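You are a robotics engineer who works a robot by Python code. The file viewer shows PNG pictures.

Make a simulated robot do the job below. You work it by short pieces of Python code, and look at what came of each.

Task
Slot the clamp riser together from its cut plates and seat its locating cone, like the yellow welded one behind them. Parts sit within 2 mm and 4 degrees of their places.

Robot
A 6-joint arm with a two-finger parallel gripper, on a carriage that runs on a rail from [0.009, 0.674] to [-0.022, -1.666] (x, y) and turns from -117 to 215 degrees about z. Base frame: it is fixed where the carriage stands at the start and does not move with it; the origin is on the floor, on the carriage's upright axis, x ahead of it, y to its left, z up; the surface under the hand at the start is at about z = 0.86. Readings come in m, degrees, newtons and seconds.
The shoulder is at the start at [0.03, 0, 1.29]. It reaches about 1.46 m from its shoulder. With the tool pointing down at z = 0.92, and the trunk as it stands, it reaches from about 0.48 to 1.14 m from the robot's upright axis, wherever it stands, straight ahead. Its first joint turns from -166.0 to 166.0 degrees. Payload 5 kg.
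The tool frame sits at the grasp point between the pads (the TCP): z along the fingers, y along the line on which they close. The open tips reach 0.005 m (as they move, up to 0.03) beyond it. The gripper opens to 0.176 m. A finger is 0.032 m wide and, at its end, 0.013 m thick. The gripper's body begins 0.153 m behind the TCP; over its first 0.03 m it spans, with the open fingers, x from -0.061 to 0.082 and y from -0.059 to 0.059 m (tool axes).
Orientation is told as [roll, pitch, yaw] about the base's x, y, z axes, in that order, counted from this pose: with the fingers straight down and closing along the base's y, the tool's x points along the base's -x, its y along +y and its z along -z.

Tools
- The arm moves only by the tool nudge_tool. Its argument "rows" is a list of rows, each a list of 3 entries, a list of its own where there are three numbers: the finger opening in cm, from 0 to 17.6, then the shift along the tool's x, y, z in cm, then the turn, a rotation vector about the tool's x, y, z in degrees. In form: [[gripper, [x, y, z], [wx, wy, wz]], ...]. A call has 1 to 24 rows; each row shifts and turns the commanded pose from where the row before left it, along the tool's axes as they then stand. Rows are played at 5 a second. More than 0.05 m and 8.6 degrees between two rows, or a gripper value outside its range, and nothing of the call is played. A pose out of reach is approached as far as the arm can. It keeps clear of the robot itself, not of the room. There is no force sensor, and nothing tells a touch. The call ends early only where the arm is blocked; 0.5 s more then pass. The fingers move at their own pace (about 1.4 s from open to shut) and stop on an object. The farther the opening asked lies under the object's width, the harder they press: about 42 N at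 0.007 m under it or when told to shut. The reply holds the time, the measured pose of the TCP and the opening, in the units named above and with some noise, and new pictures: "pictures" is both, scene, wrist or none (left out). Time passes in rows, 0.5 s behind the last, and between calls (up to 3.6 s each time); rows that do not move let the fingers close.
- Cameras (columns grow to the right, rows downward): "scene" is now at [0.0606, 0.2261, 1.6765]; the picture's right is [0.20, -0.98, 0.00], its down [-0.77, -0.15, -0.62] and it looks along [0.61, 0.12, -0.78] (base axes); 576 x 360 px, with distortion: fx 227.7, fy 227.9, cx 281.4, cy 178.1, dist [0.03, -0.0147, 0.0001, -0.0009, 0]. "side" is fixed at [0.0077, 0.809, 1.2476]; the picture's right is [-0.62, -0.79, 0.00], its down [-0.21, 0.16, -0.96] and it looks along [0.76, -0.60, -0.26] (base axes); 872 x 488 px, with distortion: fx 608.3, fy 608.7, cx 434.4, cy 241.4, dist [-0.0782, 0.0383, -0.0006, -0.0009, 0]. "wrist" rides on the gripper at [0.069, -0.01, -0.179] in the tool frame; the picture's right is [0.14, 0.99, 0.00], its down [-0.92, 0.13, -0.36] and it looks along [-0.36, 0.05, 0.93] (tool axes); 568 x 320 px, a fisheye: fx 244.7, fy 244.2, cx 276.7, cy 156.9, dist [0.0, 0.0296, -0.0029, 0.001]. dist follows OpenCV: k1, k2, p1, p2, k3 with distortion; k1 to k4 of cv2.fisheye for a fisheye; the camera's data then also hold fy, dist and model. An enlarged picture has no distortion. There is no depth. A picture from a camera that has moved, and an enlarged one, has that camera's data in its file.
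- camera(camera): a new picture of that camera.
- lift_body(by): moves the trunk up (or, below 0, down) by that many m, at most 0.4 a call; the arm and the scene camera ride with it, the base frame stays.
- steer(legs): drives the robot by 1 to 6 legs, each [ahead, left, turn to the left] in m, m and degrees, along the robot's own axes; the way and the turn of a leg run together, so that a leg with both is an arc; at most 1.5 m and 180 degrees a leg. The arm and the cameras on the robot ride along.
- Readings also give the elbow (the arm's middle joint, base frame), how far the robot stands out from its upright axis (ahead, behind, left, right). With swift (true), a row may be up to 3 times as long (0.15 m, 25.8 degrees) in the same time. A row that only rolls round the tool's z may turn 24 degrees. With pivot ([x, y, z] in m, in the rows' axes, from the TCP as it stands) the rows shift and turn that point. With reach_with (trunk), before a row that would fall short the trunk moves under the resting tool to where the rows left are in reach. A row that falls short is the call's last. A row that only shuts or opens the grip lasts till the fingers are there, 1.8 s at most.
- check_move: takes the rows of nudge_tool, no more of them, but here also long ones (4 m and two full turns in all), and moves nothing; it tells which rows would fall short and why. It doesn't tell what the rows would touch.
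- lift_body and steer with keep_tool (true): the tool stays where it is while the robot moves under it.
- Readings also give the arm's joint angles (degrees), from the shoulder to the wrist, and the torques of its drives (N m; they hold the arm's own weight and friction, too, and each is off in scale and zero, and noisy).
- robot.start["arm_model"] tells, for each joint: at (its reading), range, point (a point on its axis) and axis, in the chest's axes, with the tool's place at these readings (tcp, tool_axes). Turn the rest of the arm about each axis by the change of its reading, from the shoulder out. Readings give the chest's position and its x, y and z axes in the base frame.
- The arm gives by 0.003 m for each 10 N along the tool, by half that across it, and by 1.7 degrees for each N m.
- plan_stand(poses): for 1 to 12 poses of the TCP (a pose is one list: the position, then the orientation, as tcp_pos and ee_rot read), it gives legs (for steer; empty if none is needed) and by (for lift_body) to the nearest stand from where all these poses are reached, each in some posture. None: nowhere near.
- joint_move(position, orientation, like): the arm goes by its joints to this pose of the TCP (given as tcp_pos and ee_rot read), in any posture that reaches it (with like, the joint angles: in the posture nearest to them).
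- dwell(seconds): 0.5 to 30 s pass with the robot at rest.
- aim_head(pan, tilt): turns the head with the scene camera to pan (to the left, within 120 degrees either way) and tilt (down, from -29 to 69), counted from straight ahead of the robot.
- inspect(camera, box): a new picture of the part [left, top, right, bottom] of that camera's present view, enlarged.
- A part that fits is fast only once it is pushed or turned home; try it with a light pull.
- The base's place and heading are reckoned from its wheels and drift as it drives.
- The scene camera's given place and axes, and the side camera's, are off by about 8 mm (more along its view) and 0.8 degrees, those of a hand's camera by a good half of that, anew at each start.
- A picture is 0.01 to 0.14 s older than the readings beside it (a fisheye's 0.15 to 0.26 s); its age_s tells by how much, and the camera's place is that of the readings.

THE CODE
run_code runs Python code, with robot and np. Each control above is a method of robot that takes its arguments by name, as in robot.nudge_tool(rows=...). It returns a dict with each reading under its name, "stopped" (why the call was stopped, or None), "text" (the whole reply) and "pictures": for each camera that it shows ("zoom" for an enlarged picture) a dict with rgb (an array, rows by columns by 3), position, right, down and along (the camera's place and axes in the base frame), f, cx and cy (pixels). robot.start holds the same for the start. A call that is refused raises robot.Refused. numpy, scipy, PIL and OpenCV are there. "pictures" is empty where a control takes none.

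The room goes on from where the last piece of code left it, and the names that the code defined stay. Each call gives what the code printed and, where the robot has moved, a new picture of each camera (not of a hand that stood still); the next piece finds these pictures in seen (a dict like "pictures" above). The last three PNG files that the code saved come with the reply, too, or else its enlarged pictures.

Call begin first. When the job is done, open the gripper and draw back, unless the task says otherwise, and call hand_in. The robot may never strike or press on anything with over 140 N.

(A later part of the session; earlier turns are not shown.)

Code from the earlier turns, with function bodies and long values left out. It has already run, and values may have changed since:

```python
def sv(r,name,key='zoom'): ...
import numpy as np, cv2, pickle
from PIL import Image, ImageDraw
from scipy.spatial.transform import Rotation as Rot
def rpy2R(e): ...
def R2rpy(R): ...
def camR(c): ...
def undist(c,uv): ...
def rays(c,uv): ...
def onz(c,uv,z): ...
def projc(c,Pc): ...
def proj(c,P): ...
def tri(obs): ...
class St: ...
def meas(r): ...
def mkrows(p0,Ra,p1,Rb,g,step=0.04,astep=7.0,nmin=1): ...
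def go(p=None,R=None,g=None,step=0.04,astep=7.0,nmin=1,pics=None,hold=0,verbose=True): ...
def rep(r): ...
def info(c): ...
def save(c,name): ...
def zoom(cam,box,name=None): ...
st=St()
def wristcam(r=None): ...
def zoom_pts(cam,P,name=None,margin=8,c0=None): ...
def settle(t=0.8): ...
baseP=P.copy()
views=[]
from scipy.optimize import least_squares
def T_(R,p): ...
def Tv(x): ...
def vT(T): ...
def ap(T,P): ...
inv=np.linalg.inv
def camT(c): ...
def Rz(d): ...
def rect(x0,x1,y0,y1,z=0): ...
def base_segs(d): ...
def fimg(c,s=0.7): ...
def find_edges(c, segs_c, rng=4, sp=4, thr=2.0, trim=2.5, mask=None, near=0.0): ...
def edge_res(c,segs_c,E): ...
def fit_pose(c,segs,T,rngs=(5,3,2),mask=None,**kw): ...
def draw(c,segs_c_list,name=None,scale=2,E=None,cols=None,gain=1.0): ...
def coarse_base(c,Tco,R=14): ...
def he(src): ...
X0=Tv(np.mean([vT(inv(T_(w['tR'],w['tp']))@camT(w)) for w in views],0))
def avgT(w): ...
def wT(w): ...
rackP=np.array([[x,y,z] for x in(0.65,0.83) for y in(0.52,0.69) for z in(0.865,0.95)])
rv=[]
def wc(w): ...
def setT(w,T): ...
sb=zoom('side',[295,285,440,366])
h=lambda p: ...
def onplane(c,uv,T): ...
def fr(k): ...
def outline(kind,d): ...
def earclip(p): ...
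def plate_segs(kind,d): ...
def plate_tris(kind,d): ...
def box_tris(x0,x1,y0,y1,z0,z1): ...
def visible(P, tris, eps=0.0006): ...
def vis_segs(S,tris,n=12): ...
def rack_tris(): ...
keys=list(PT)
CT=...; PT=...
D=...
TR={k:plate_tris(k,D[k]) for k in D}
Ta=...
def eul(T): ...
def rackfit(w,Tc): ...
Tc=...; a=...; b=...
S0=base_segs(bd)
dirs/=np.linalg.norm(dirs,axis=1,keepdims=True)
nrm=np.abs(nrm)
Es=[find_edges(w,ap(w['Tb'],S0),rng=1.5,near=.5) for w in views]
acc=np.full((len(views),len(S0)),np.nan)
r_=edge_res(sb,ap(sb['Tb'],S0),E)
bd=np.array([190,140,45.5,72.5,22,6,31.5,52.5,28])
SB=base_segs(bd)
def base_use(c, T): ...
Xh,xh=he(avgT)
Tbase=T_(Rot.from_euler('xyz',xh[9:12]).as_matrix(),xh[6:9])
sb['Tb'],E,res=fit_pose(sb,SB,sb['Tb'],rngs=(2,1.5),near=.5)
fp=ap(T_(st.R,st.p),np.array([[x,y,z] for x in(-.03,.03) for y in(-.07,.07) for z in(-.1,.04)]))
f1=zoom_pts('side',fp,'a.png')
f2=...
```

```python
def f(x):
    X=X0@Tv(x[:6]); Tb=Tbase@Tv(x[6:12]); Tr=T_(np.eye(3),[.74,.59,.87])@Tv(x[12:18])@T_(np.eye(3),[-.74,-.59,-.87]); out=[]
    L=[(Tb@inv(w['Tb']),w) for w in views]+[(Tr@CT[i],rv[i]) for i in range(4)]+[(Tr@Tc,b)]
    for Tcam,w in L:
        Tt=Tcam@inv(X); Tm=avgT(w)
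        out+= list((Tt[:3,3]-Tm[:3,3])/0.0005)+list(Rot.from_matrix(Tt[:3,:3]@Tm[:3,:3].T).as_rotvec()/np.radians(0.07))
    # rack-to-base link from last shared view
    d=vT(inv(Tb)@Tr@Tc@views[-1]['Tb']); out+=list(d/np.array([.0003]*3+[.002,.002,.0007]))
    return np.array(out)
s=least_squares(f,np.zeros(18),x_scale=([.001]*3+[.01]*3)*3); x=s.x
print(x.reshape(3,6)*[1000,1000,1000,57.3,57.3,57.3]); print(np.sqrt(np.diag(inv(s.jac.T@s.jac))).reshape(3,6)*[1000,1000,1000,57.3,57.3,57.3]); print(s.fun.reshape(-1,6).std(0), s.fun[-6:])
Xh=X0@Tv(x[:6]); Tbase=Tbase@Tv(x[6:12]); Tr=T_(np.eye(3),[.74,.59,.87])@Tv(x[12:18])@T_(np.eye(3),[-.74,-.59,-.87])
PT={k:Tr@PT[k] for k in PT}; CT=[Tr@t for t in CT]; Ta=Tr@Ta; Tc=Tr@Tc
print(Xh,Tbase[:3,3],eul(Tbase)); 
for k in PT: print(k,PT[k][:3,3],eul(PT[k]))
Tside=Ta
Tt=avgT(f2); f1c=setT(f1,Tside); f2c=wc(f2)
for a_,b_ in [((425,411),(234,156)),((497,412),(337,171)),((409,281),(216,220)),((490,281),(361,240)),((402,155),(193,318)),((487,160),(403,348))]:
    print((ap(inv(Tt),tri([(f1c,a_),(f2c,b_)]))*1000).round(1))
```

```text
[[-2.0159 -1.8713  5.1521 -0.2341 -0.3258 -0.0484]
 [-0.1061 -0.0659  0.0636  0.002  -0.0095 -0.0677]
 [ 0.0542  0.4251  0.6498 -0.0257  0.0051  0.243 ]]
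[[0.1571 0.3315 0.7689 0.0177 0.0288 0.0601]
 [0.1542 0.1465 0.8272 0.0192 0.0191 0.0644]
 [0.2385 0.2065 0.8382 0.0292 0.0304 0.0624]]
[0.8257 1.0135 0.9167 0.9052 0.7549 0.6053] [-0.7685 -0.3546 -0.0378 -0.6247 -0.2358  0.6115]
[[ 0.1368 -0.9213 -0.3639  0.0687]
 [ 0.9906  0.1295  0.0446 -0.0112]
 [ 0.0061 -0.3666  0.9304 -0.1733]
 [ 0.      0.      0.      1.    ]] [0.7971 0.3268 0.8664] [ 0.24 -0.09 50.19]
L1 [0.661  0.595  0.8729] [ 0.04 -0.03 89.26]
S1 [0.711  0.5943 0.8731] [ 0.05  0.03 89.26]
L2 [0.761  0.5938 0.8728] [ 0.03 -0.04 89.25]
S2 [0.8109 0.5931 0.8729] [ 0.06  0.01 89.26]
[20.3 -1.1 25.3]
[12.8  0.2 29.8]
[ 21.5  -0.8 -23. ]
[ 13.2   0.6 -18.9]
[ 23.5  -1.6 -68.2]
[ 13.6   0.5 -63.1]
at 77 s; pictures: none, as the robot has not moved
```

```python
for a_,b_ in [((497,412),(234,156)),((425,411),(337,171)),((490,281),(216,220)),((409,281),(361,240)),((487,160),(193,318)),((402,155),(403,348))]:
    print((ap(inv(Tt),tri([(f1c,a_),(f2c,b_)]))*1000).round(1))
p=PT['S1'][:3,3].copy(); 
go([p[0],p[1],1.03],[0,0,89.26-180],g=2.0); rep(settle())
go([p[0],p[1],0.99],step=0.02); rep(settle())
w=zoom_pts('wrist',ap(PT['S1'],np.array([[x,y,z] for x in(-.07,.07) for y in(-.06,.06) for z in(0,.08)])),'a.png')
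Tc,m=rackfit(w,wT(w)); Tt=Tc@inv(Xh); print(m,Tt[:3,3],R2rpy(Tt[:3,:3]),avgT(w)[:3,3])
```

```text
[ 15.6 -12.9  29. ]
[15.6 12.4 28.7]
[ 15.7 -13.8 -19.1]
[ 15.6  14.3 -18.9]
[ 15.5 -14.7 -62. ]
[ 15.8  14.8 -63.8]
t 79.3 tcp [0.7107 0.5938 1.0304] err mm [-0.3 -0.5  0.4] rot [-0.3, -0.2, -91.0] rerr [-0.2   0.3  -0.26] w 0.0203
t 80.1 tcp [0.711  0.5935 1.0304] err mm [ 0.  -0.8  0.4] rot [-0.2, 0.0, -90.6] rerr [0.   0.2  0.14] w 0.0203
t 80.9 tcp [0.7113 0.5942 0.9915] err mm [ 0.3 -0.1  1.5] rot [-0.3, -0.1, -90.6] rerr [-0.1   0.3   0.14] w 0.0203
t 81.7 tcp [0.7116 0.5943 0.9914] err mm [ 0.6 -0.   1.4] rot [-0.2, 0.0, -90.6] rerr [0.   0.2  0.14] w 0.0203
0.19499842975304693 [0.711  0.5954 0.9926] [ -0.2224  -0.047  -90.7073] [0.7109 0.5949 0.992 ]
at 82 s; pictures: scene, wrist, side, a.png
```

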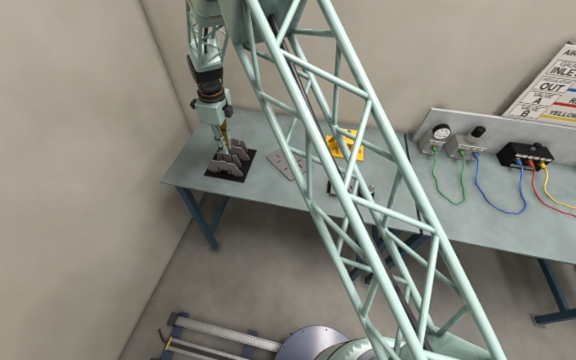

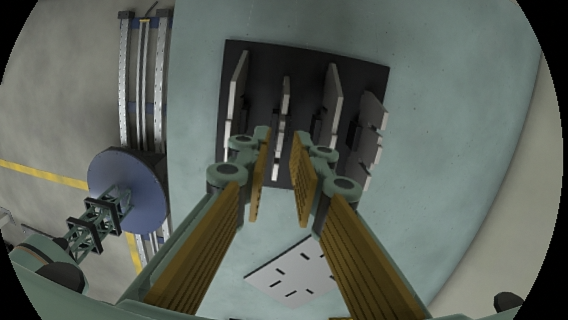

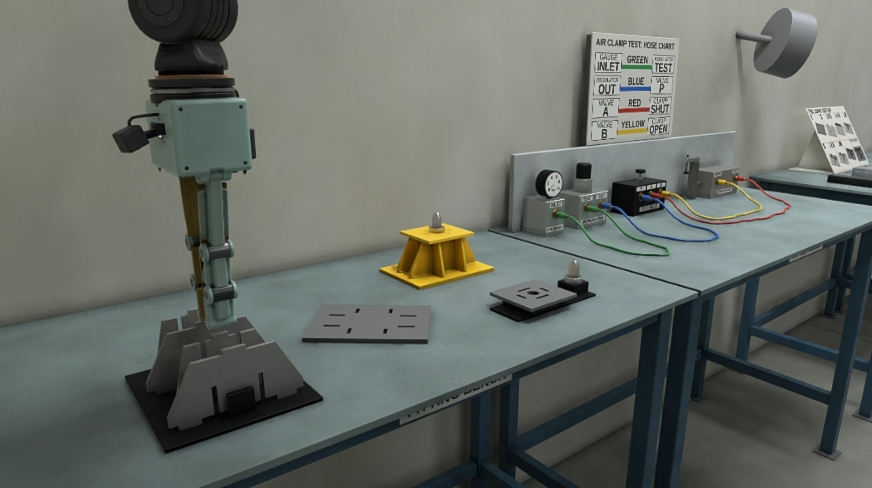

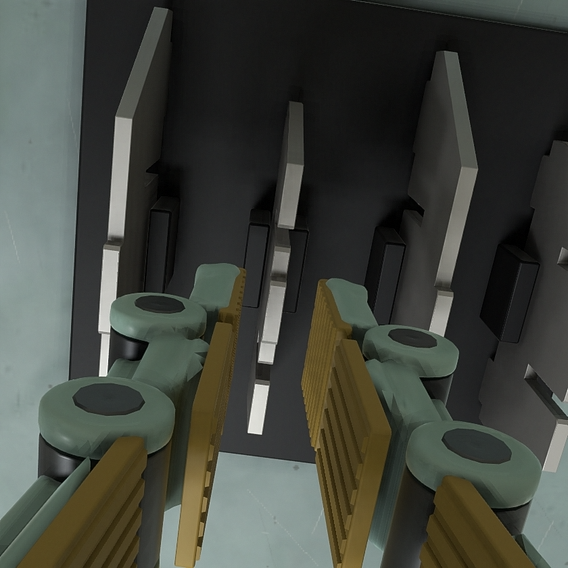

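```python
def finger_tris(wd):
    hw=wd/2
    T=[]
    for s_ in(-1,1):
        T+=[box_tris(-.0175,.0175,s_*(hw-.0005),s_*(hw+.016),-.018,.031),box_tris(-.0175,.0175,s_*(hw+.001),s_*(hw+.025),-.066,-.018),
            box_tris(-.021,.021,s_*(hw+.003),s_*(hw+.031),-.026,-.0),box_tris(-.021,.021,s_*(hw+.008),s_*(hw+.037),-.08,-.052),box_tris(-.019,.019,s_*(hw+.006),s_*(hw+.05),-.16,-.07)]
    return np.concatenate(T)
inrack=['L1','S1','L2','S2']
def rack_tris():
    return np.concatenate([ap(PT[k],TR[k[0]]) for k in inrack]+[ap(PT[k],box_tris(-.018,.018,s*.003,s*.010,-.007,.024)) for k in PT for s in(-1,1)])
def rackfit(w,Tc,ks=None):
    SS=np.concatenate([ap(PT[k],plate_segs(k[0],D[k[0]])) for k in (ks or inrack)]); Ti=inv(Tc)
    ft=ap(inv(Xh),finger_tris(st.r['gripper_width']))
    for rg in(5,3,2,1.5):
        tr=np.concatenate([ap(Ti,rack_tris()),ft])
        Ti,E1,res=fit_pose(w,SS,Ti,rngs=(rg,),mask=lambda P,uv:visible(P,tr),near=0.7)
    draw(w,[vis_segs(ap(Ti,SS),tr)],'fit.png',scale=1.5)
    return inv(Ti),np.median(abs(res))
go([0.7110,0.5938,0.940],step=0.012); rep(settle())
w=zoom_pts('wrist',ap(PT['S1'],np.array([[x,y,z] for x in(-.03,.08) for y in(-.06,.06) for z in(0,.08)])))
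Tc,m=rackfit(w,wT(w)); Tt=Tc@inv(Xh); print(m,Tt[:3,3],R2rpy(Tt[:3,:3]),avgT(w)[:3,3])
G=inv(Tt)@PT['S1']; print(G)
```

```text
t 83.1 tcp [0.7111 0.5941 0.9411] err mm [0.1 0.3 1.1] rot [-0.2, 0.0, -90.6] rerr [0.   0.2  0.14] w 0.0203
t 83.9 tcp [0.7111 0.5941 0.9409] err mm [0.1 0.3 0.9] rot [-0.2, 0.0, -90.6] rerr [0.   0.2  0.14] w 0.0203
0.1892955051415821 [0.7108 0.5939 0.9414] [ -0.2035  -0.0463 -90.6838] [0.7107 0.5937 0.9406]
[[ 1.      0.0009 -0.0003  0.0005]
 [ 0.0009 -1.     -0.0026  0.0005]
 [-0.0003  0.0026 -1.      0.0683]
 [ 0.      0.      0.      1.    ]]
at 84 s; pictures: scene, wrist, side, fit.png
```

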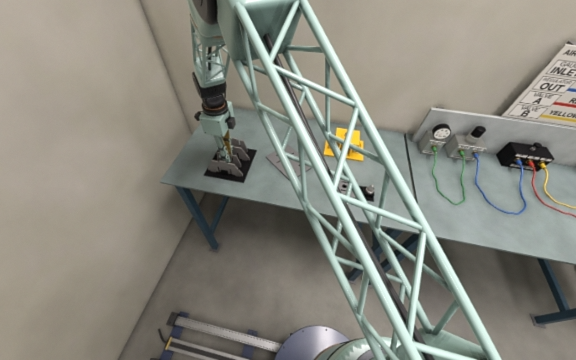

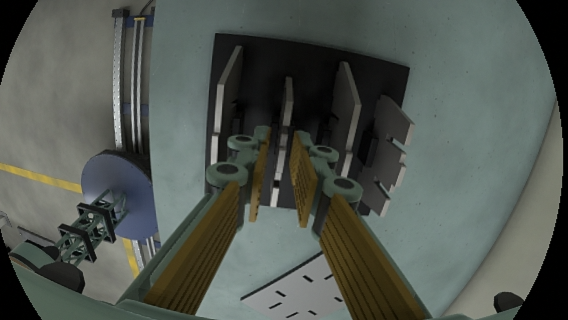

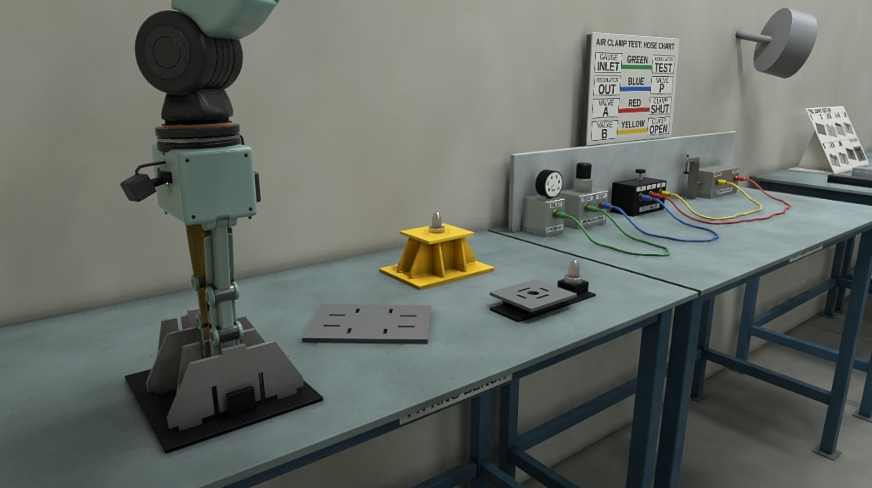

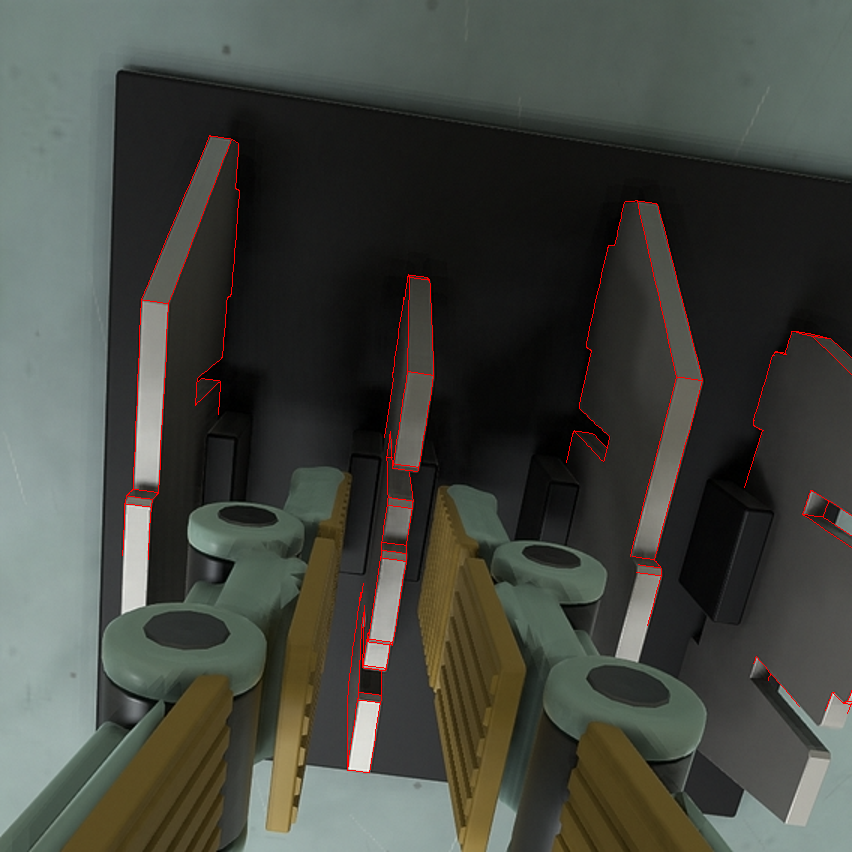

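```python
go(g=0.8,hold=2); go(g=0,hold=3); rep(settle(0.5))
def heldP(G,kind): 
    hw=D[kind][2]/1000
    return ap(T_(st.R,st.p)@G,np.array([[x,y,z] for x in(-hw,hw) for y in(-.003,.003) for z in(-.007,.076)]))
wa=zoom_pts('wrist',heldP(G,'S'),margin=15)
go(st.p+[0,0,0.012],step=0.004)
go(st.p+[0,0,0.03],step=0.008)
go(st.p+[0,0,0.07],step=0.02); rep(settle())
wb=zoom_pts('wrist',heldP(G,'S'),margin=15); sa=zoom_pts('side',heldP(G,'S'),margin=15)
def showheld(w,T,kind,name,scale=1.5,Ttool=None):
    ft=ap(Ttool,finger_tris(0.005)) if Ttool is not None else np.zeros((0,3,3))
    return draw(w,[vis_segs(ap(T,plate_segs(kind,D[kind])),np.concatenate([ap(T,TR[kind]),ft]))],name,scale=scale)
showheld(wa,inv(Xh)@G,'S','a.png',Ttool=inv(Xh)); showheld(wb,inv(Xh)@G,'S','b.png',Ttool=inv(Xh)); showheld(sa,inv(Tside)@avgT(wb)@G,'S','c.png',Ttool=inv(Tside)@avgT(wb))
```

```text
t 84.9 tcp [0.7111 0.5941 0.9409] err mm [0.1 0.3 0.9] rot [-0.2, 0.0, -90.6] rerr [0.   0.2  0.14] w 0.0081
t 86.3 tcp [0.7112 0.5941 0.9408] err mm [0.2 0.3 0.8] rot [-0.1, 0.0, -90.6] rerr [0.   0.1  0.14] w 0.0047
t 86.8 tcp [0.7112 0.5941 0.9408] err mm [0.2 0.3 0.8] rot [-0.2, 0.0, -90.6] rerr [0.   0.2  0.14] w 0.0047
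t 87.9 tcp [0.7115 0.5946 0.9537] err mm [0.5 0.8 1.7] rot [-0.3, 0.0, -90.6] rerr [0.   0.3  0.14] w 0.0047
t 89.1 tcp [0.7104 0.5952 0.9823] err mm [-0.6  1.4  0.3] rot [-0.2, 0.0, -90.6] rerr [0.   0.2  0.14] w 0.0047
t 90.4 tcp [0.7108 0.5924 1.0508] err mm [-0.2 -1.4 -1.2] rot [-0.3, -0.1, -90.6] rerr [-0.1   0.3   0.14] w 0.0047
t 91.2 tcp [0.7109 0.5924 1.0512] err mm [-0.1 -1.4 -0.8] rot [-0.2, 0.0, -90.6] rerr [0.   0.2  0.14] w 0.0047
at 91 s; pictures: scene, wrist, side, a.png, b.png, c.png
```

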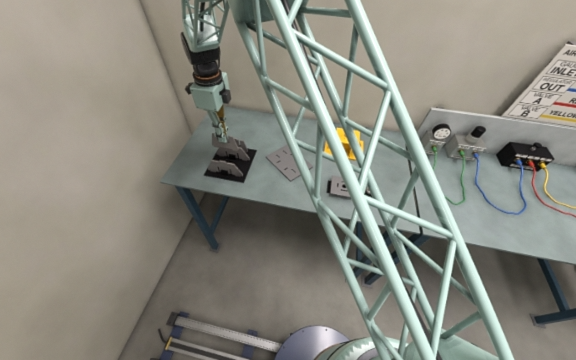

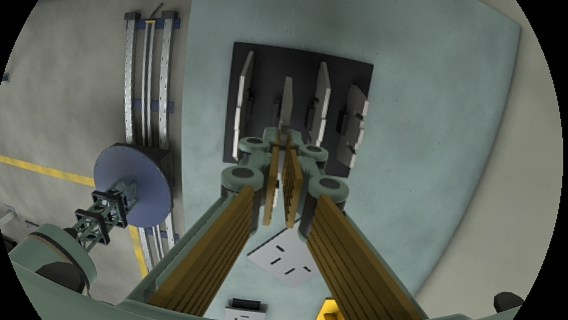

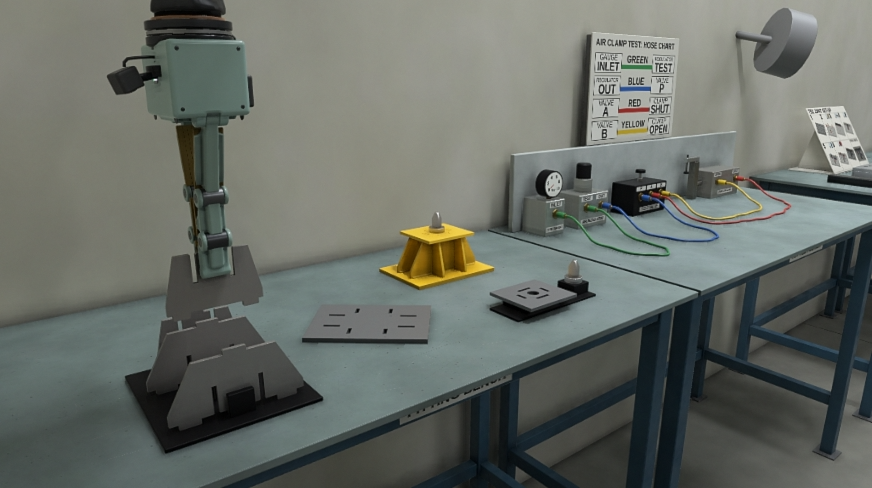

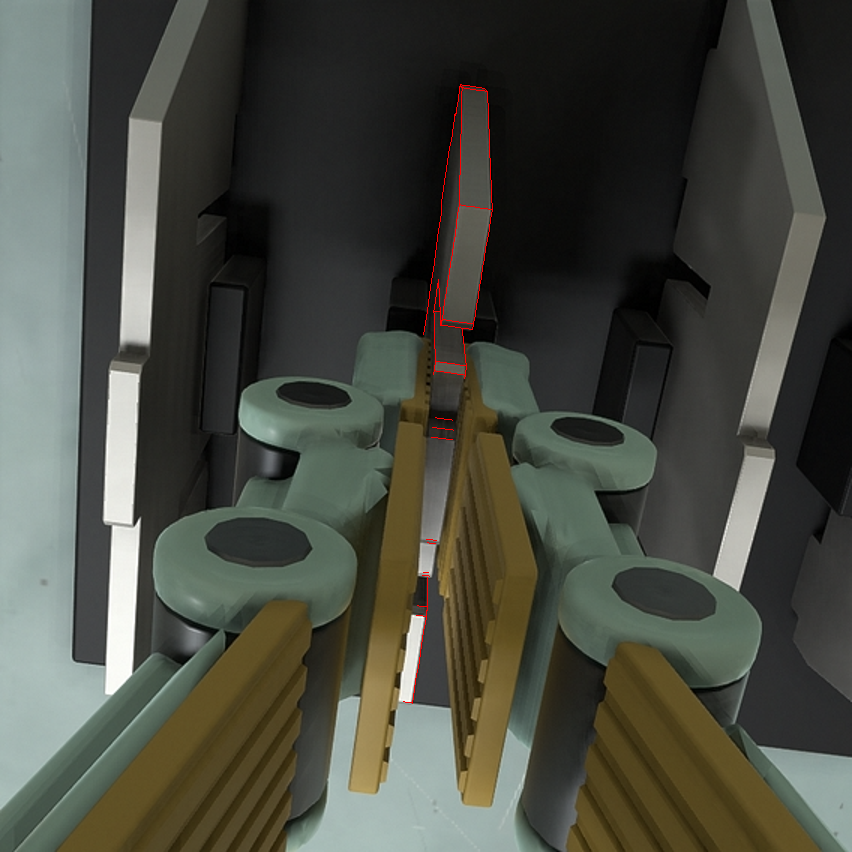

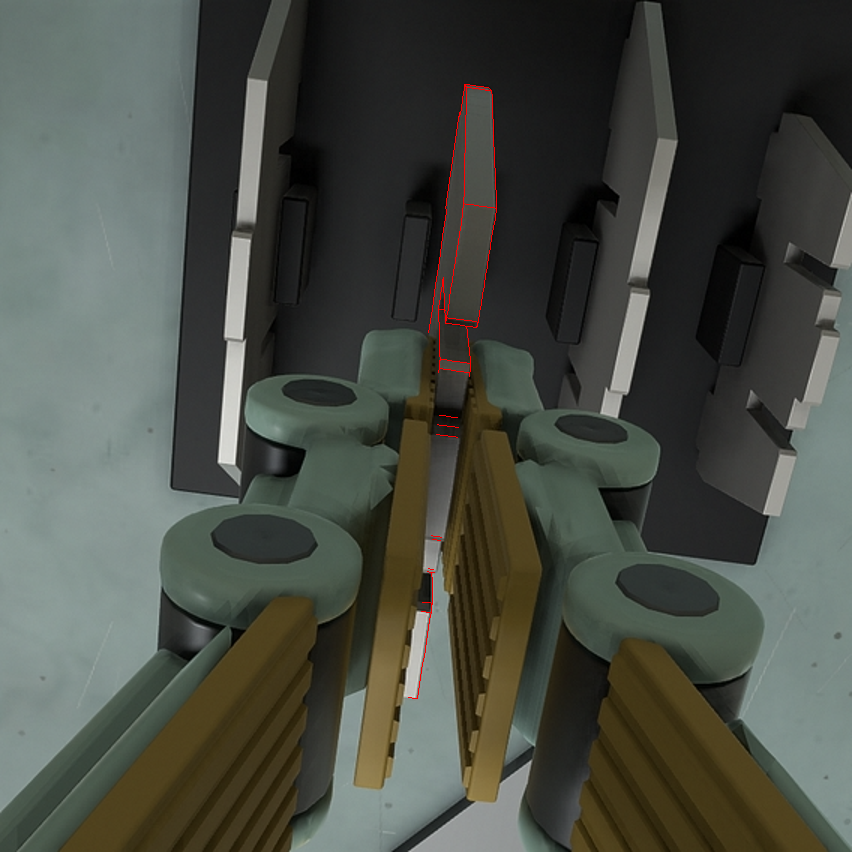

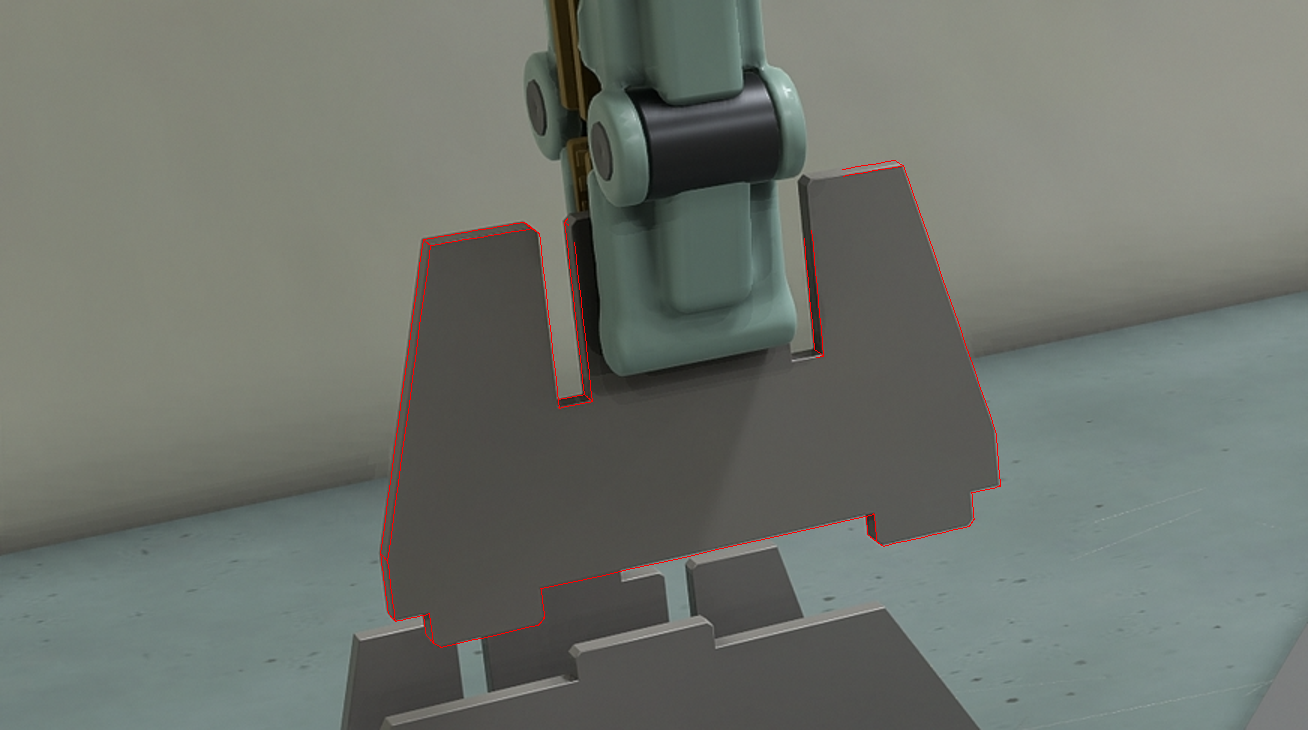

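```python
lib6=r'''
placed={}   # name -> (kind, T in base-plate frame)
def segs_of(kind): return SEG[kind]
def placed_tris():
    L=[ap(T,TR[k]) for k,T in placed.values()]
    return np.concatenate(L) if L else np.zeros((0,3,3))
SIDE_PRI=np.array([.0005,.0005,.0005,.002,.002,.001])
def measure(kind,G,gw=0.005,rngs=(5,3,2,1.5),show=True,extra=None,side_box=None,gp=(.0006,.004),usebase=None):
    """joint fit; returns T(base->held), Tbase(world by readings), new G"""
    global Tsb
    Tt=T_(st.R,st.p)
    bp=ap(Tbase,np.array([[x,y,0] for x in(-.095,.095) for y in(-.07,.07)]))
    hp=ap(Tt@G,SEG[kind].reshape(-1,3))
    w1=zoom_pts('wrist',np.r_[bp,hp],margin=4)
    near=hp[ap(inv(Tt),hp)[:,0]>-0.005] if kind in 'LS' else hp
    w2=zoom_pts('wrist',near,margin=10)
    c0=robot.camera(camera='side')['pictures']['side']; c0=setT(c0,Tbase@inv(Tsb))
    s1=zoom_pts('side',np.r_[bp,hp],margin=4,c0=c0)
    Twb=inv(wT(w1))@Tbase      # base in wrist cam
    Twh0=inv(Xh)@G
    Twh=Twh0.copy(); Ts=Tsb.copy()
    ft=finger_tris(gw); pt=placed_tris()
    SBx=SB if extra is None else np.concatenate([SB,extra])
    for it,rg in enumerate(rngs):
        obs=[]
        for c,Tcb in((w1,Twb),(w2,Twb),(s1,Ts)):
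            Tcw=Tcb@inv(Twb); Tch=Tcw@Twh
            tr=np.concatenate([ap(Tch,TR[kind]),ap(Tcw@inv(Xh),ft),ap(Tcb,pt),ap(Tcb,box_tris(-.095,.095,-.07,.07,-.008,-.0003))])
            m=lambda P,uv:visible(P,tr)
            Sb=base_use(c,Tcb) if extra is None else np.concatenate([base_use(c,Tcb),extra])
            k=1.5 if c is w2 else 1
            Eb=find_edges(c,ap(Tcb,Sb),rng=rg*k,mask=m,near=.7) if not(c is w2 and it==0) else np.zeros((0,5))
            Eh=find_edges(c,ap(Tch,SEG[kind]),rng=min(rg,3) if c is not s1 else rg,mask=m,near=.7,sp=3) if not(c is s1 and it==0) else np.zeros((0,5))
            obs.append((c,Sb,Eb,Eh,tr))
        def un(x): return Twb@Tv(x[:6]),Twh@Tv(x[6:12]),Ts@Tv(x[12:])
        def f(x,parts=False):
            A,B,S_=un(x);r=[]
            for (c,Sb,Eb,Eh,tr),Tcb in zip(obs,(A,A,S_)):
                r+=[edge_res(c,ap(Tcb,Sb),Eb),edge_res(c,ap(Tcb@inv(A)@B,SEG[kind]),Eh)]
            if parts: return r
            r=np.concatenate(r); r=np.sign(r)*np.sqrt(np.log1p((r/.4)**2))*0.4
            return np.r_[r,vT(inv(Twh0)@B)/np.array([gp[0]]*3+[gp[1]]*3),vT(inv(Tsb)@S_)/SIDE_PRI*0.5]
        s=least_squares(f,np.zeros(18),x_scale=([.001]*3+[.01]*3)*3,max_nfev=15)
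        parts=f(s.x,True); Twb,Twh,Ts=un(s.x)
    Tbh=inv(Twb)@Twh
    st.last=dict(w1=w1,w2=w2,s1=s1,Twb=Twb,Twh=Twh,Ts=Ts,q=[(len(p),round(float(np.median(abs(p))),2) if len(p) else 0) for p in parts])
    if show:
        ims=[]
        for (c,Sb,Eb,Eh,tr),Tcb in zip(obs,(Twb,Twb,Ts)):
            ims.append(draw(c,[vis_segs(ap(Tcb@Tbh,SEG[kind]),tr),vis_segs(ap(Tcb,Sb),tr)],scale=1,gain=1.3))
        W=Image.new('RGB',(1136,568+ims[2].height)); W.paste(ims[0],(0,0));W.paste(ims[1],(568,0));W.paste(ims[2],(0,568)); W.save('m.png')
    return Tbh,wT(w1)@Twb,Xh@Twh
def err(Tbh,Tt):
    e=np.r_[(Tbh[:3,3]-Tt[:3,3])*1000,np.degrees(Rot.from_matrix(Tbh[:3,:3]@Tt[:3,:3].T).as_rotvec())]
    return e
def corr(e,dz=None,gain=1.0,rot=True,G=None):
    """shift command so that the held part's error e (base-plate frame, mm/deg) vanishes; dz: wanted change of height in mm"""
    Rb=Tbase[:3,:3]; d=-e[:3]*gain; d[2]=0 if dz is None else dz
    dR=Rot.from_rotvec(Rb@np.radians(-e[3:]*gain)).as_matrix() if rot else np.eye(3)
    o=st.R@G[:3,3]
    return st.p+Rb@d/1000+o-dR@o, dR@st.R
'''
open('lib6.py','w').write(lib6); exec(lib6)
SEG={k:plate_segs(k,D[k]) for k in D}
Tsb=sb['Tb'].copy(); inrack.remove('S1')
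G[1,3]=0.0003
tgt=T_(Rz(90),[0.028,0,0])
Tg=Tbase@T_(np.eye(3),[0,0,0.03])@tgt@inv(G); print(Tg[:3,3],R2rpy(Tg[:3,:3]))
go([Tg[0,3],Tg[1,3],1.05],Tg[:3,:3],step=0.03)
go(Tg[:3,3],step=0.02); rep(settle())
Tbh,Tbw,Gn=measure('S',G); print(err(Tbh,tgt).round(2),st.last['q'],Tbw[:3,3],eul(Tbw),(vT(inv(G)@Gn)*[1e3,1e3,1e3,57.3,57.3,57.3]).round(2))
```

```text
[0.8155 0.3475 0.9647] [ -0.0584   0.2228 -39.7587]
t 93.5 tcp [0.8138 0.3469 1.049 ] err mm [-1.7 -0.6 -1. ] rot [0.1, 0.4, -40.1] rerr [ 0.24  0.03 -0.34] w 0.0047
t 94.9 tcp [0.8171 0.348  0.9661] err mm [1.6 0.5 1.4] rot [-0.3, 0.2, -40.1] rerr [-0.2   0.14 -0.34] w 0.0047
t 95.7 tcp [0.8171 0.3479 0.9658] err mm [1.6 0.4 1.1] rot [-0.3, 0.2, -40.1] rerr [-0.2   0.14 -0.34] w 0.0047
[ 0.96 -1.56 30.55  0.16 -0.08 -0.29] [(315, 0.17), (215, 0.24), (182, 0.21), (398, 0.27), (586, 0.12), (327, 0.27)] [0.797  0.3271 0.8664] [ 0.25 -0.02 50.15] [-0.1  -0.28 -0.47 -0.18 -0.1   0.03]
at 96 s; pictures: scene, wrist, side, m.png
```

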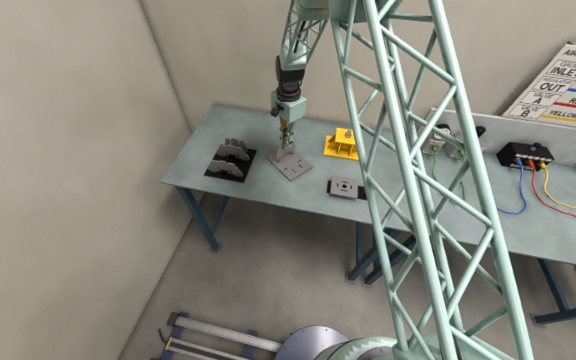

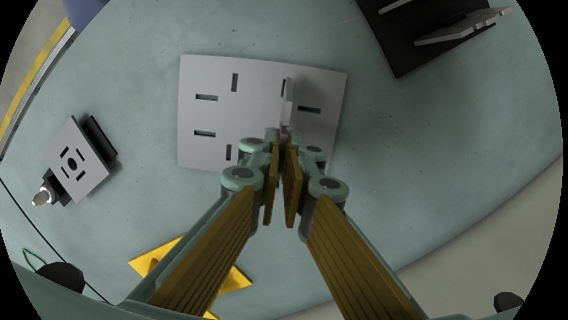

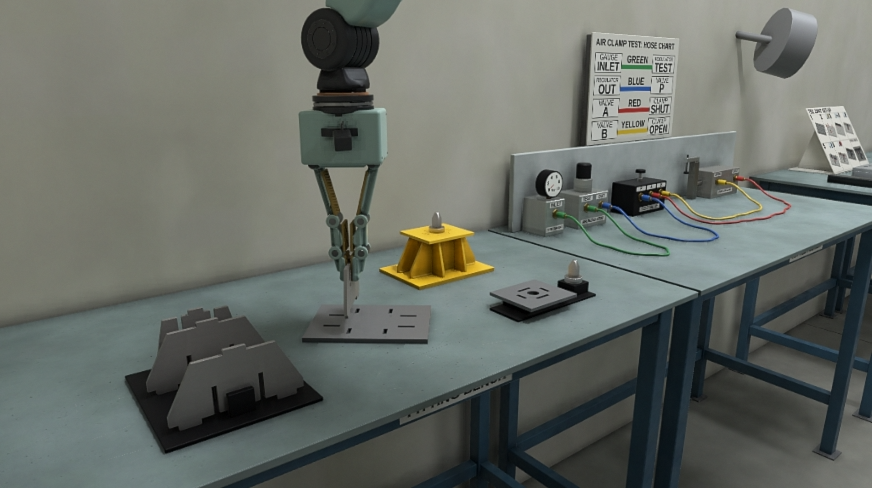

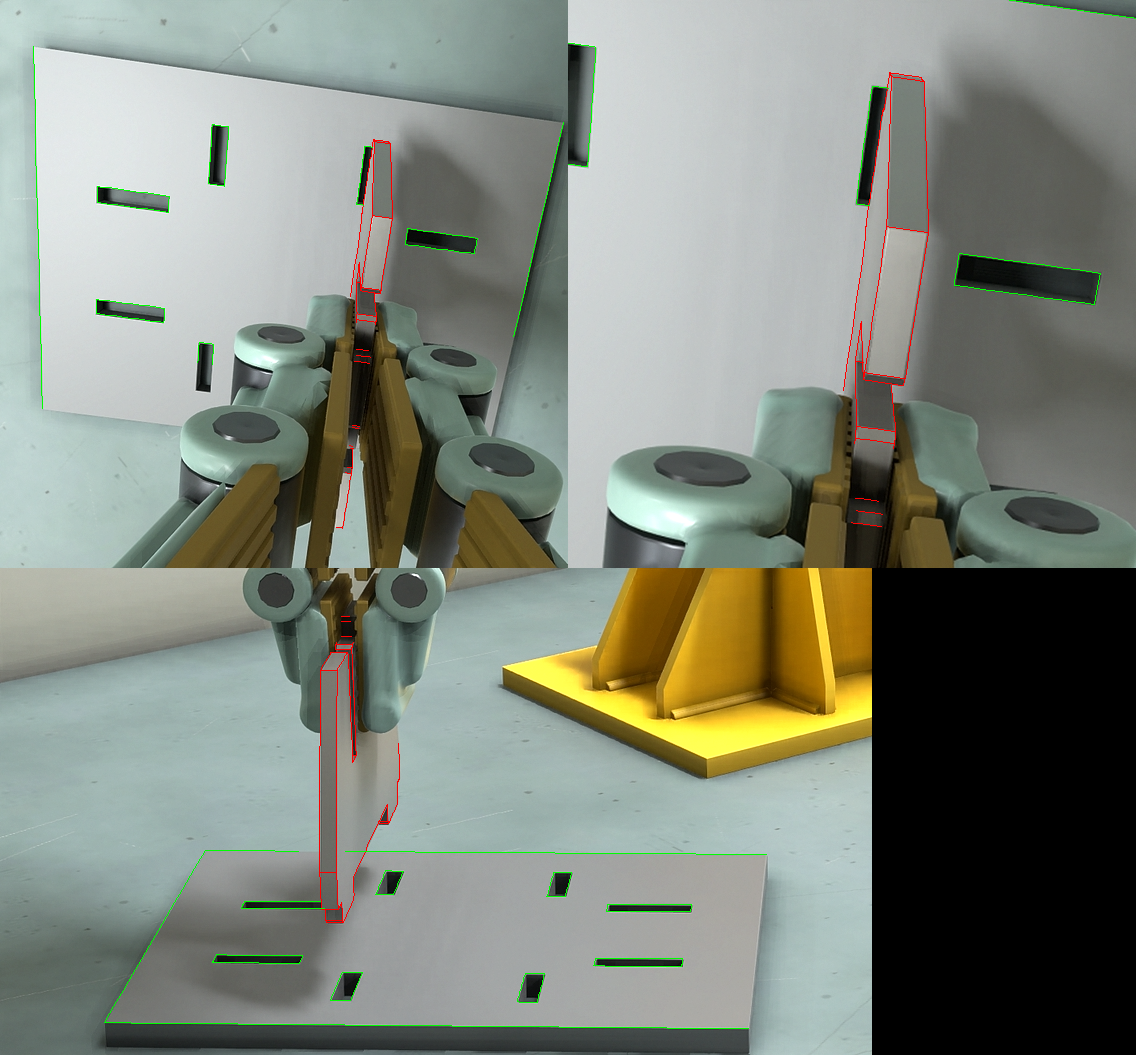

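```python
def ms(kind,tgt,**kw):
    global G
    Tbh,Tbw,Gn=measure(kind,G,**kw); e=err(Tbh,tgt)
    mp,_=meas(st.r)
    print('ERR',e.round(2),'| dG',(vT(inv(G)@Gn)*[1e3,1e3,1e3,57.3,57.3,57.3]).round(2),'| base',((Tbw[:3,3]-Tbase[:3,3])*1000).round(1),round(eul(Tbw)[2]-eul(Tbase)[2],2),'| tcp-cmd',((mp-st.p)*1000).round(1),[q[1] for q in st.last['q']])
    G=G@Tv(0.5*vT(inv(G)@Gn)); st.e=e
    return e
G=Gn; e=err(Tbh,tgt)
p,R=corr(e,dz=13-e[2],G=G); go(p,R,step=0.005,verbose=False); settle(0.5); e=ms('S',tgt)
p,R=corr(e,dz=10-e[2],G=G); go(p,R,step=0.002,verbose=False); settle(0.5); e=ms('S',tgt)
```

```text
ERR [-0.39  1.18 11.6  -0.12 -0.51  0.2 ] | dG [ 0.02 -0.02 -0.06 -0.07 -0.03 -0.02] | base [ 0.4 -0.3  0.7] -0.05 | tcp-cmd [ 0.4 -0.9  0.9] [0.13, 0.3, 0.18, 0.3, 0.1, 0.29]
ERR [ 0.48  0.63 10.31  0.21 -0.04  0.18] | dG [-0.    0.06 -0.01 -0.04  0.02  0.02] | base [-0.9 -0.7  0. ] 0.01 | tcp-cmd [-1.1 -0.2  0.8] [0.13, 0.3, 0.19, 0.24, 0.11, 0.22]
at 98 s; pictures: scene, wrist, side, m.png
```

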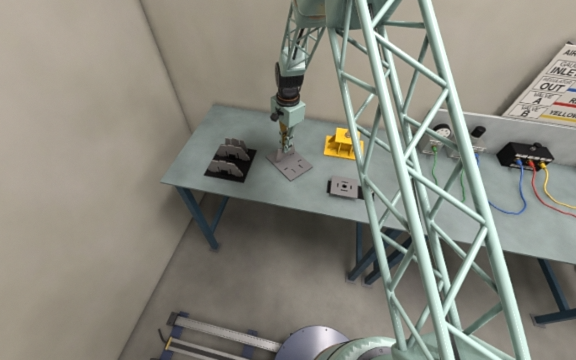

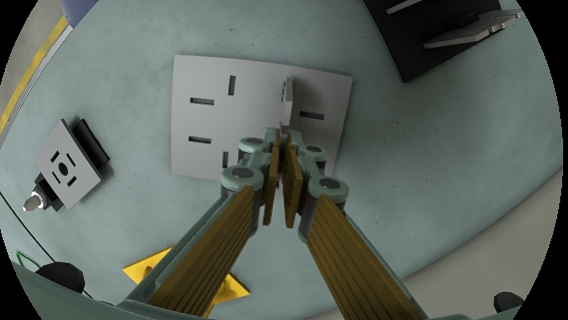

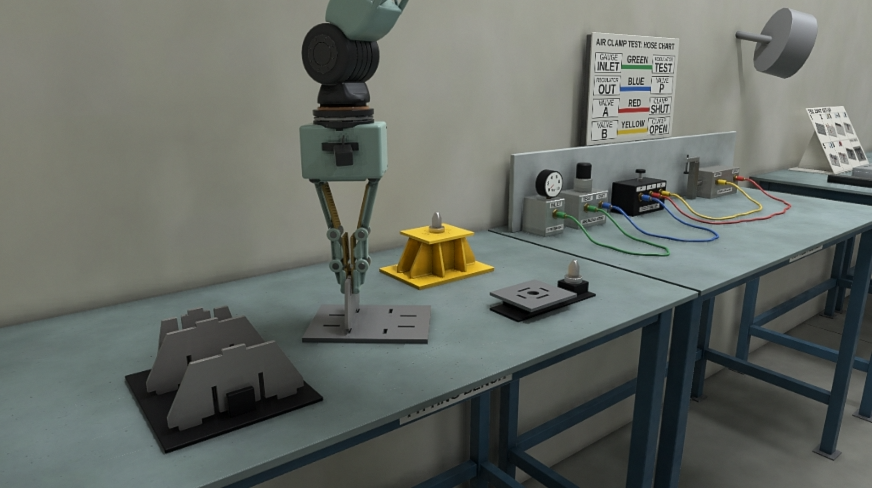

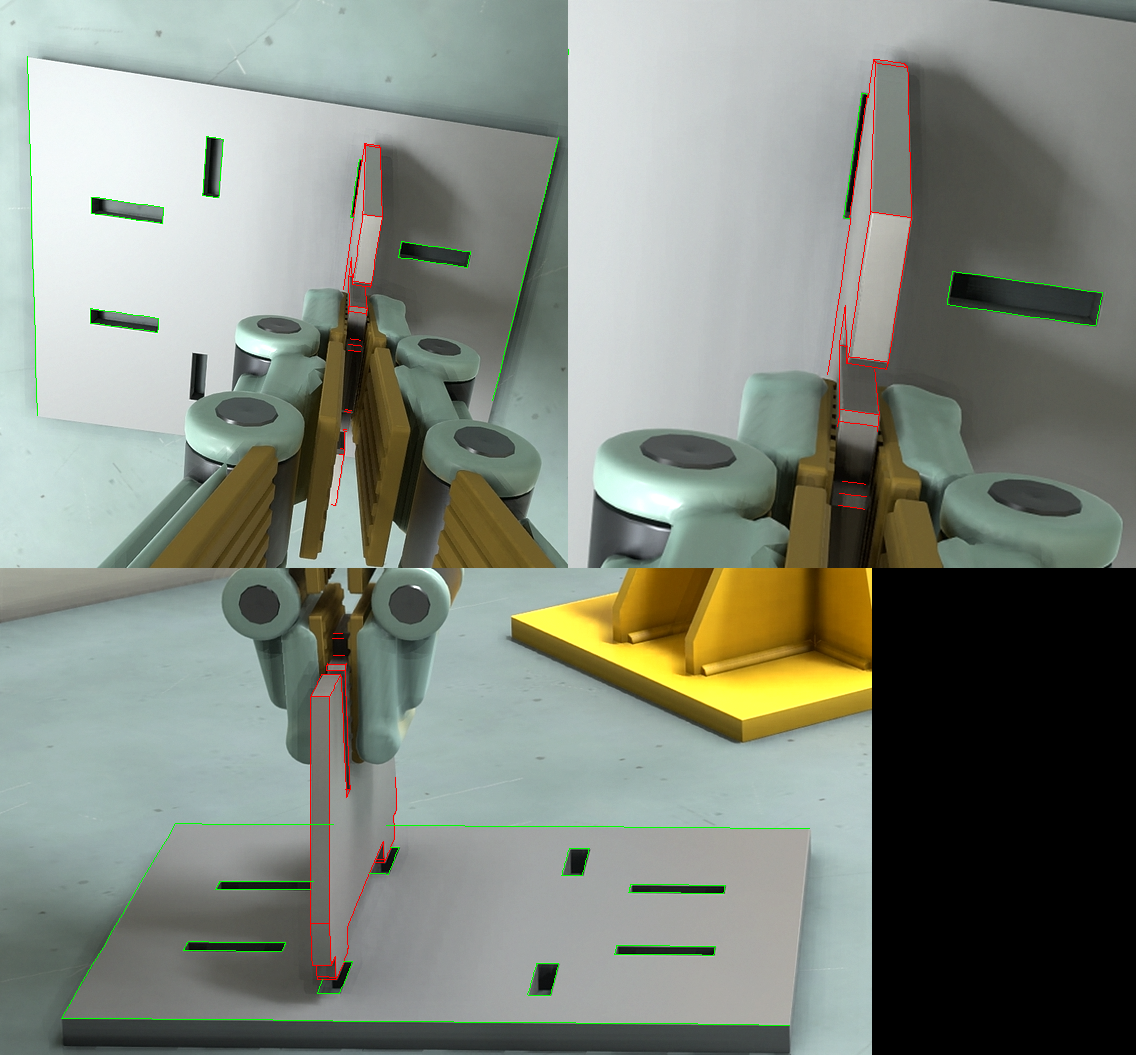

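```python
p,R=corr(e,dz=8.3-e[2],G=G,rot=False,gain=0.8); go(p,R,step=0.001,verbose=False); settle(0.5); e=ms('S',tgt)
if abs(e[0])>0.25 or abs(e[1])>0.6:
    p,R=corr(e,dz=0,G=G,rot=False,gain=0.8); go(p,R,step=0.001,verbose=False); settle(0.5); e=ms('S',tgt)
```

```text
ERR [-0.46 -0.83  8.82 -0.03  0.12  0.16] | dG [ 0.01 -0.09 -0.04 -0.15 -0.02 -0.06] | base [ 0.2 -0.4  0.3] -0.09 | tcp-cmd [ 0.4 -0.1  0.4] [0.17, 0.32, 0.15, 0.32, 0.1, 0.25]
ERR [-0.51  0.45  8.81 -0.05  0.13  0.16] | dG [-0.01 -0.07 -0.03 -0.12  0.02 -0.  ] | base [-0.1  0.2 -0. ] -0.04 | tcp-cmd [-0.1 -0.3  0.4] [0.12, 0.31, 0.14, 0.33, 0.1, 0.25]
at 101 s; pictures: scene, wrist, side, m.png
```

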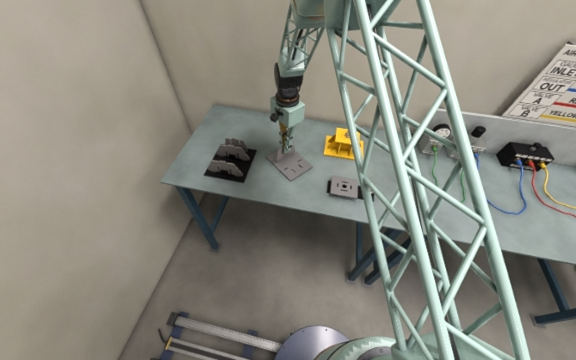

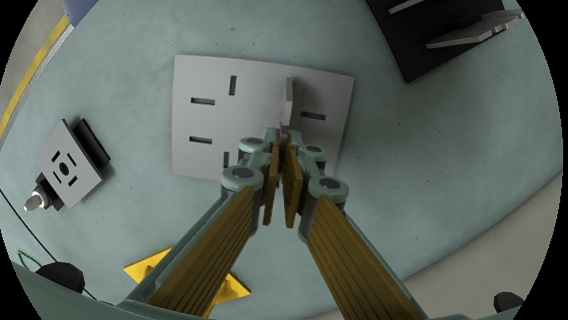

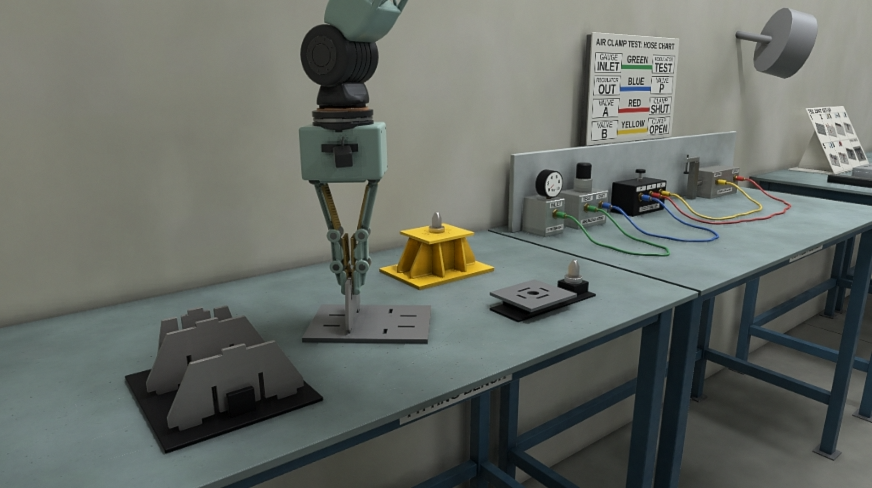

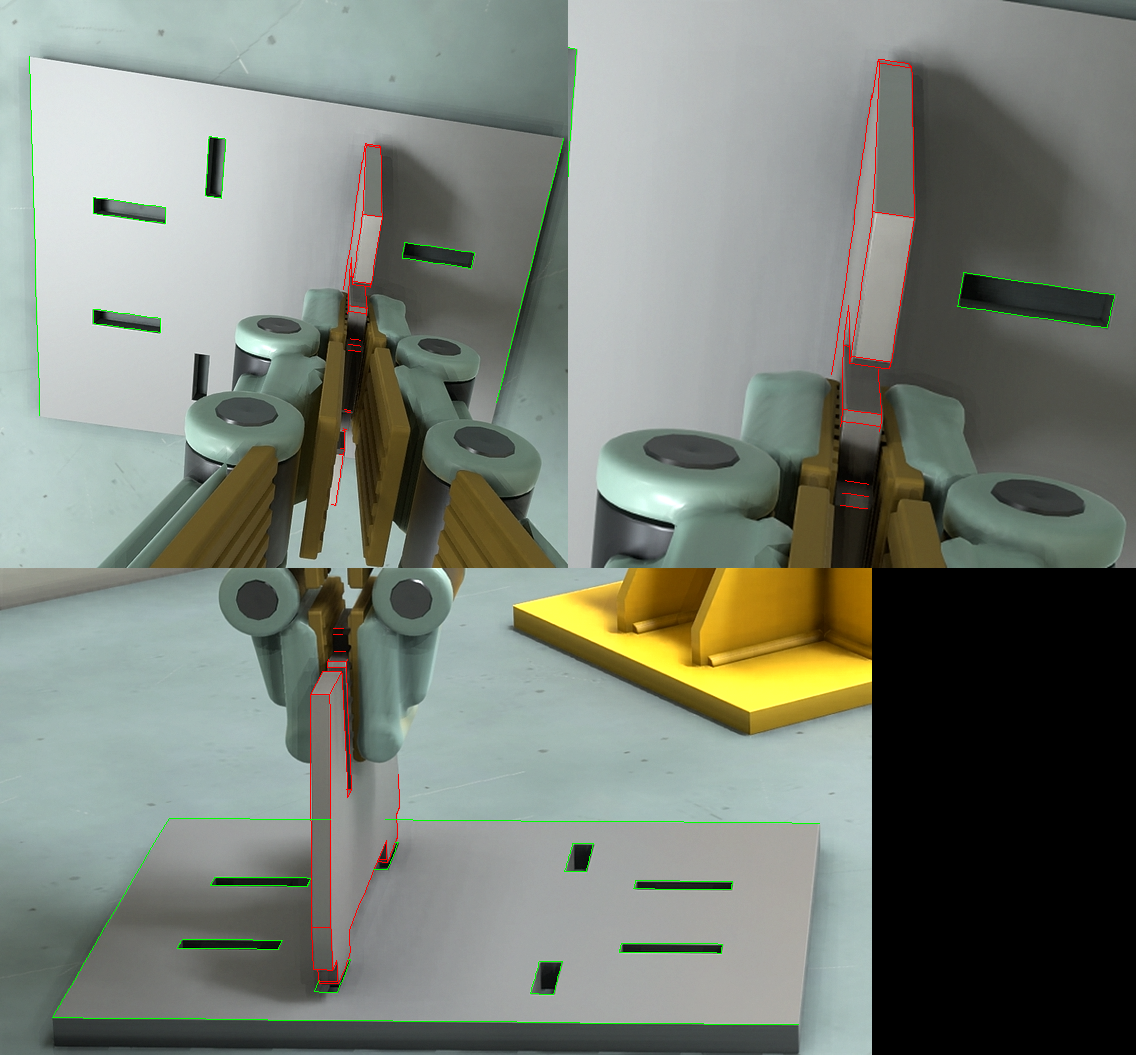

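```python
def trim(kind,tgt,ax,z=None,n=5,tol=0.22,tol2=0.7):
    e=st.e
    for i in range(n):
        if abs(e[ax])<=tol and abs(e[1-ax])<=tol2 and (z is None or abs(e[2]-z)<0.8): return True
        ee=e.copy()
        if abs(e[1-ax])<=tol2*0.7: ee[1-ax]=0
        p,R=corr(ee,dz=0 if z is None else z-e[2],G=G,rot=False,gain=0.7); go(p,R,step=0.001,verbose=False); settle(0.5); e=ms(kind,tgt)
    return abs(e[ax])<=tol and abs(e[1-ax])<=tol2
def down(mm,step=0.001):
    go(st.p-Tbase[:3,2]*mm/1000,step=step,verbose=False); settle(0.5)
ok=trim('S',tgt,0,z=8.2); print(ok)
if ok:
    down(3.5); e=ms('S',tgt)
```

```text
ERR [-0.39  0.42  7.93 -0.12  0.09  0.16] | dG [ 0.01 -0.08  0.14 -0.05 -0.01 -0.01] | base [ 0.3 -1.   0.5] -0.1 | tcp-cmd [ 0.  -1.7  0.3] [0.17, 0.33, 0.14, 0.31, 0.1, 0.25]
ERR [-0.42  0.42  7.97 -0.13  0.12  0.16] | dG [-0.02 -0.    0.08 -0.02  0.02 -0.01] | base [ 0.3 -1.1  0.5] -0.09 | tcp-cmd [-0.1 -2.   0. ] [0.17, 0.31, 0.15, 0.3, 0.11, 0.27]
ERR [ 0.39 -0.31  7.82 -0.09  0.26  0.17] | dG [ 0.01  0.13 -0.12  0.13 -0.01  0.05] | base [-0.4 -0.4 -0.3] -0.04 | tcp-cmd [-1.1 -0.6 -0.7] [0.12, 0.29, 0.16, 0.3, 0.11, 0.28]
ERR [ 0.36 -0.25  7.89 -0.07  0.26  0.2 ] | dG [ 0.01  0.05 -0.04  0.05 -0.    0.05] | base [-0.3 -0.4 -0.3] -0.04 | tcp-cmd [-0.9 -0.4 -1.1] [0.12, 0.26, 0.17, 0.29, 0.11, 0.32]
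ERR [-0.35  0.46  9.06 -0.02  0.19  0.24] | dG [-0.   -0.11 -0.07 -0.05  0.    0.05] | base [0.1 0.7 0.3] -0.06 | tcp-cmd [-0.5 -0.4  0.8] [0.12, 0.31, 0.15, 0.34, 0.11, 0.28]
False
at 106 s; pictures: scene, wrist, side, m.png
```

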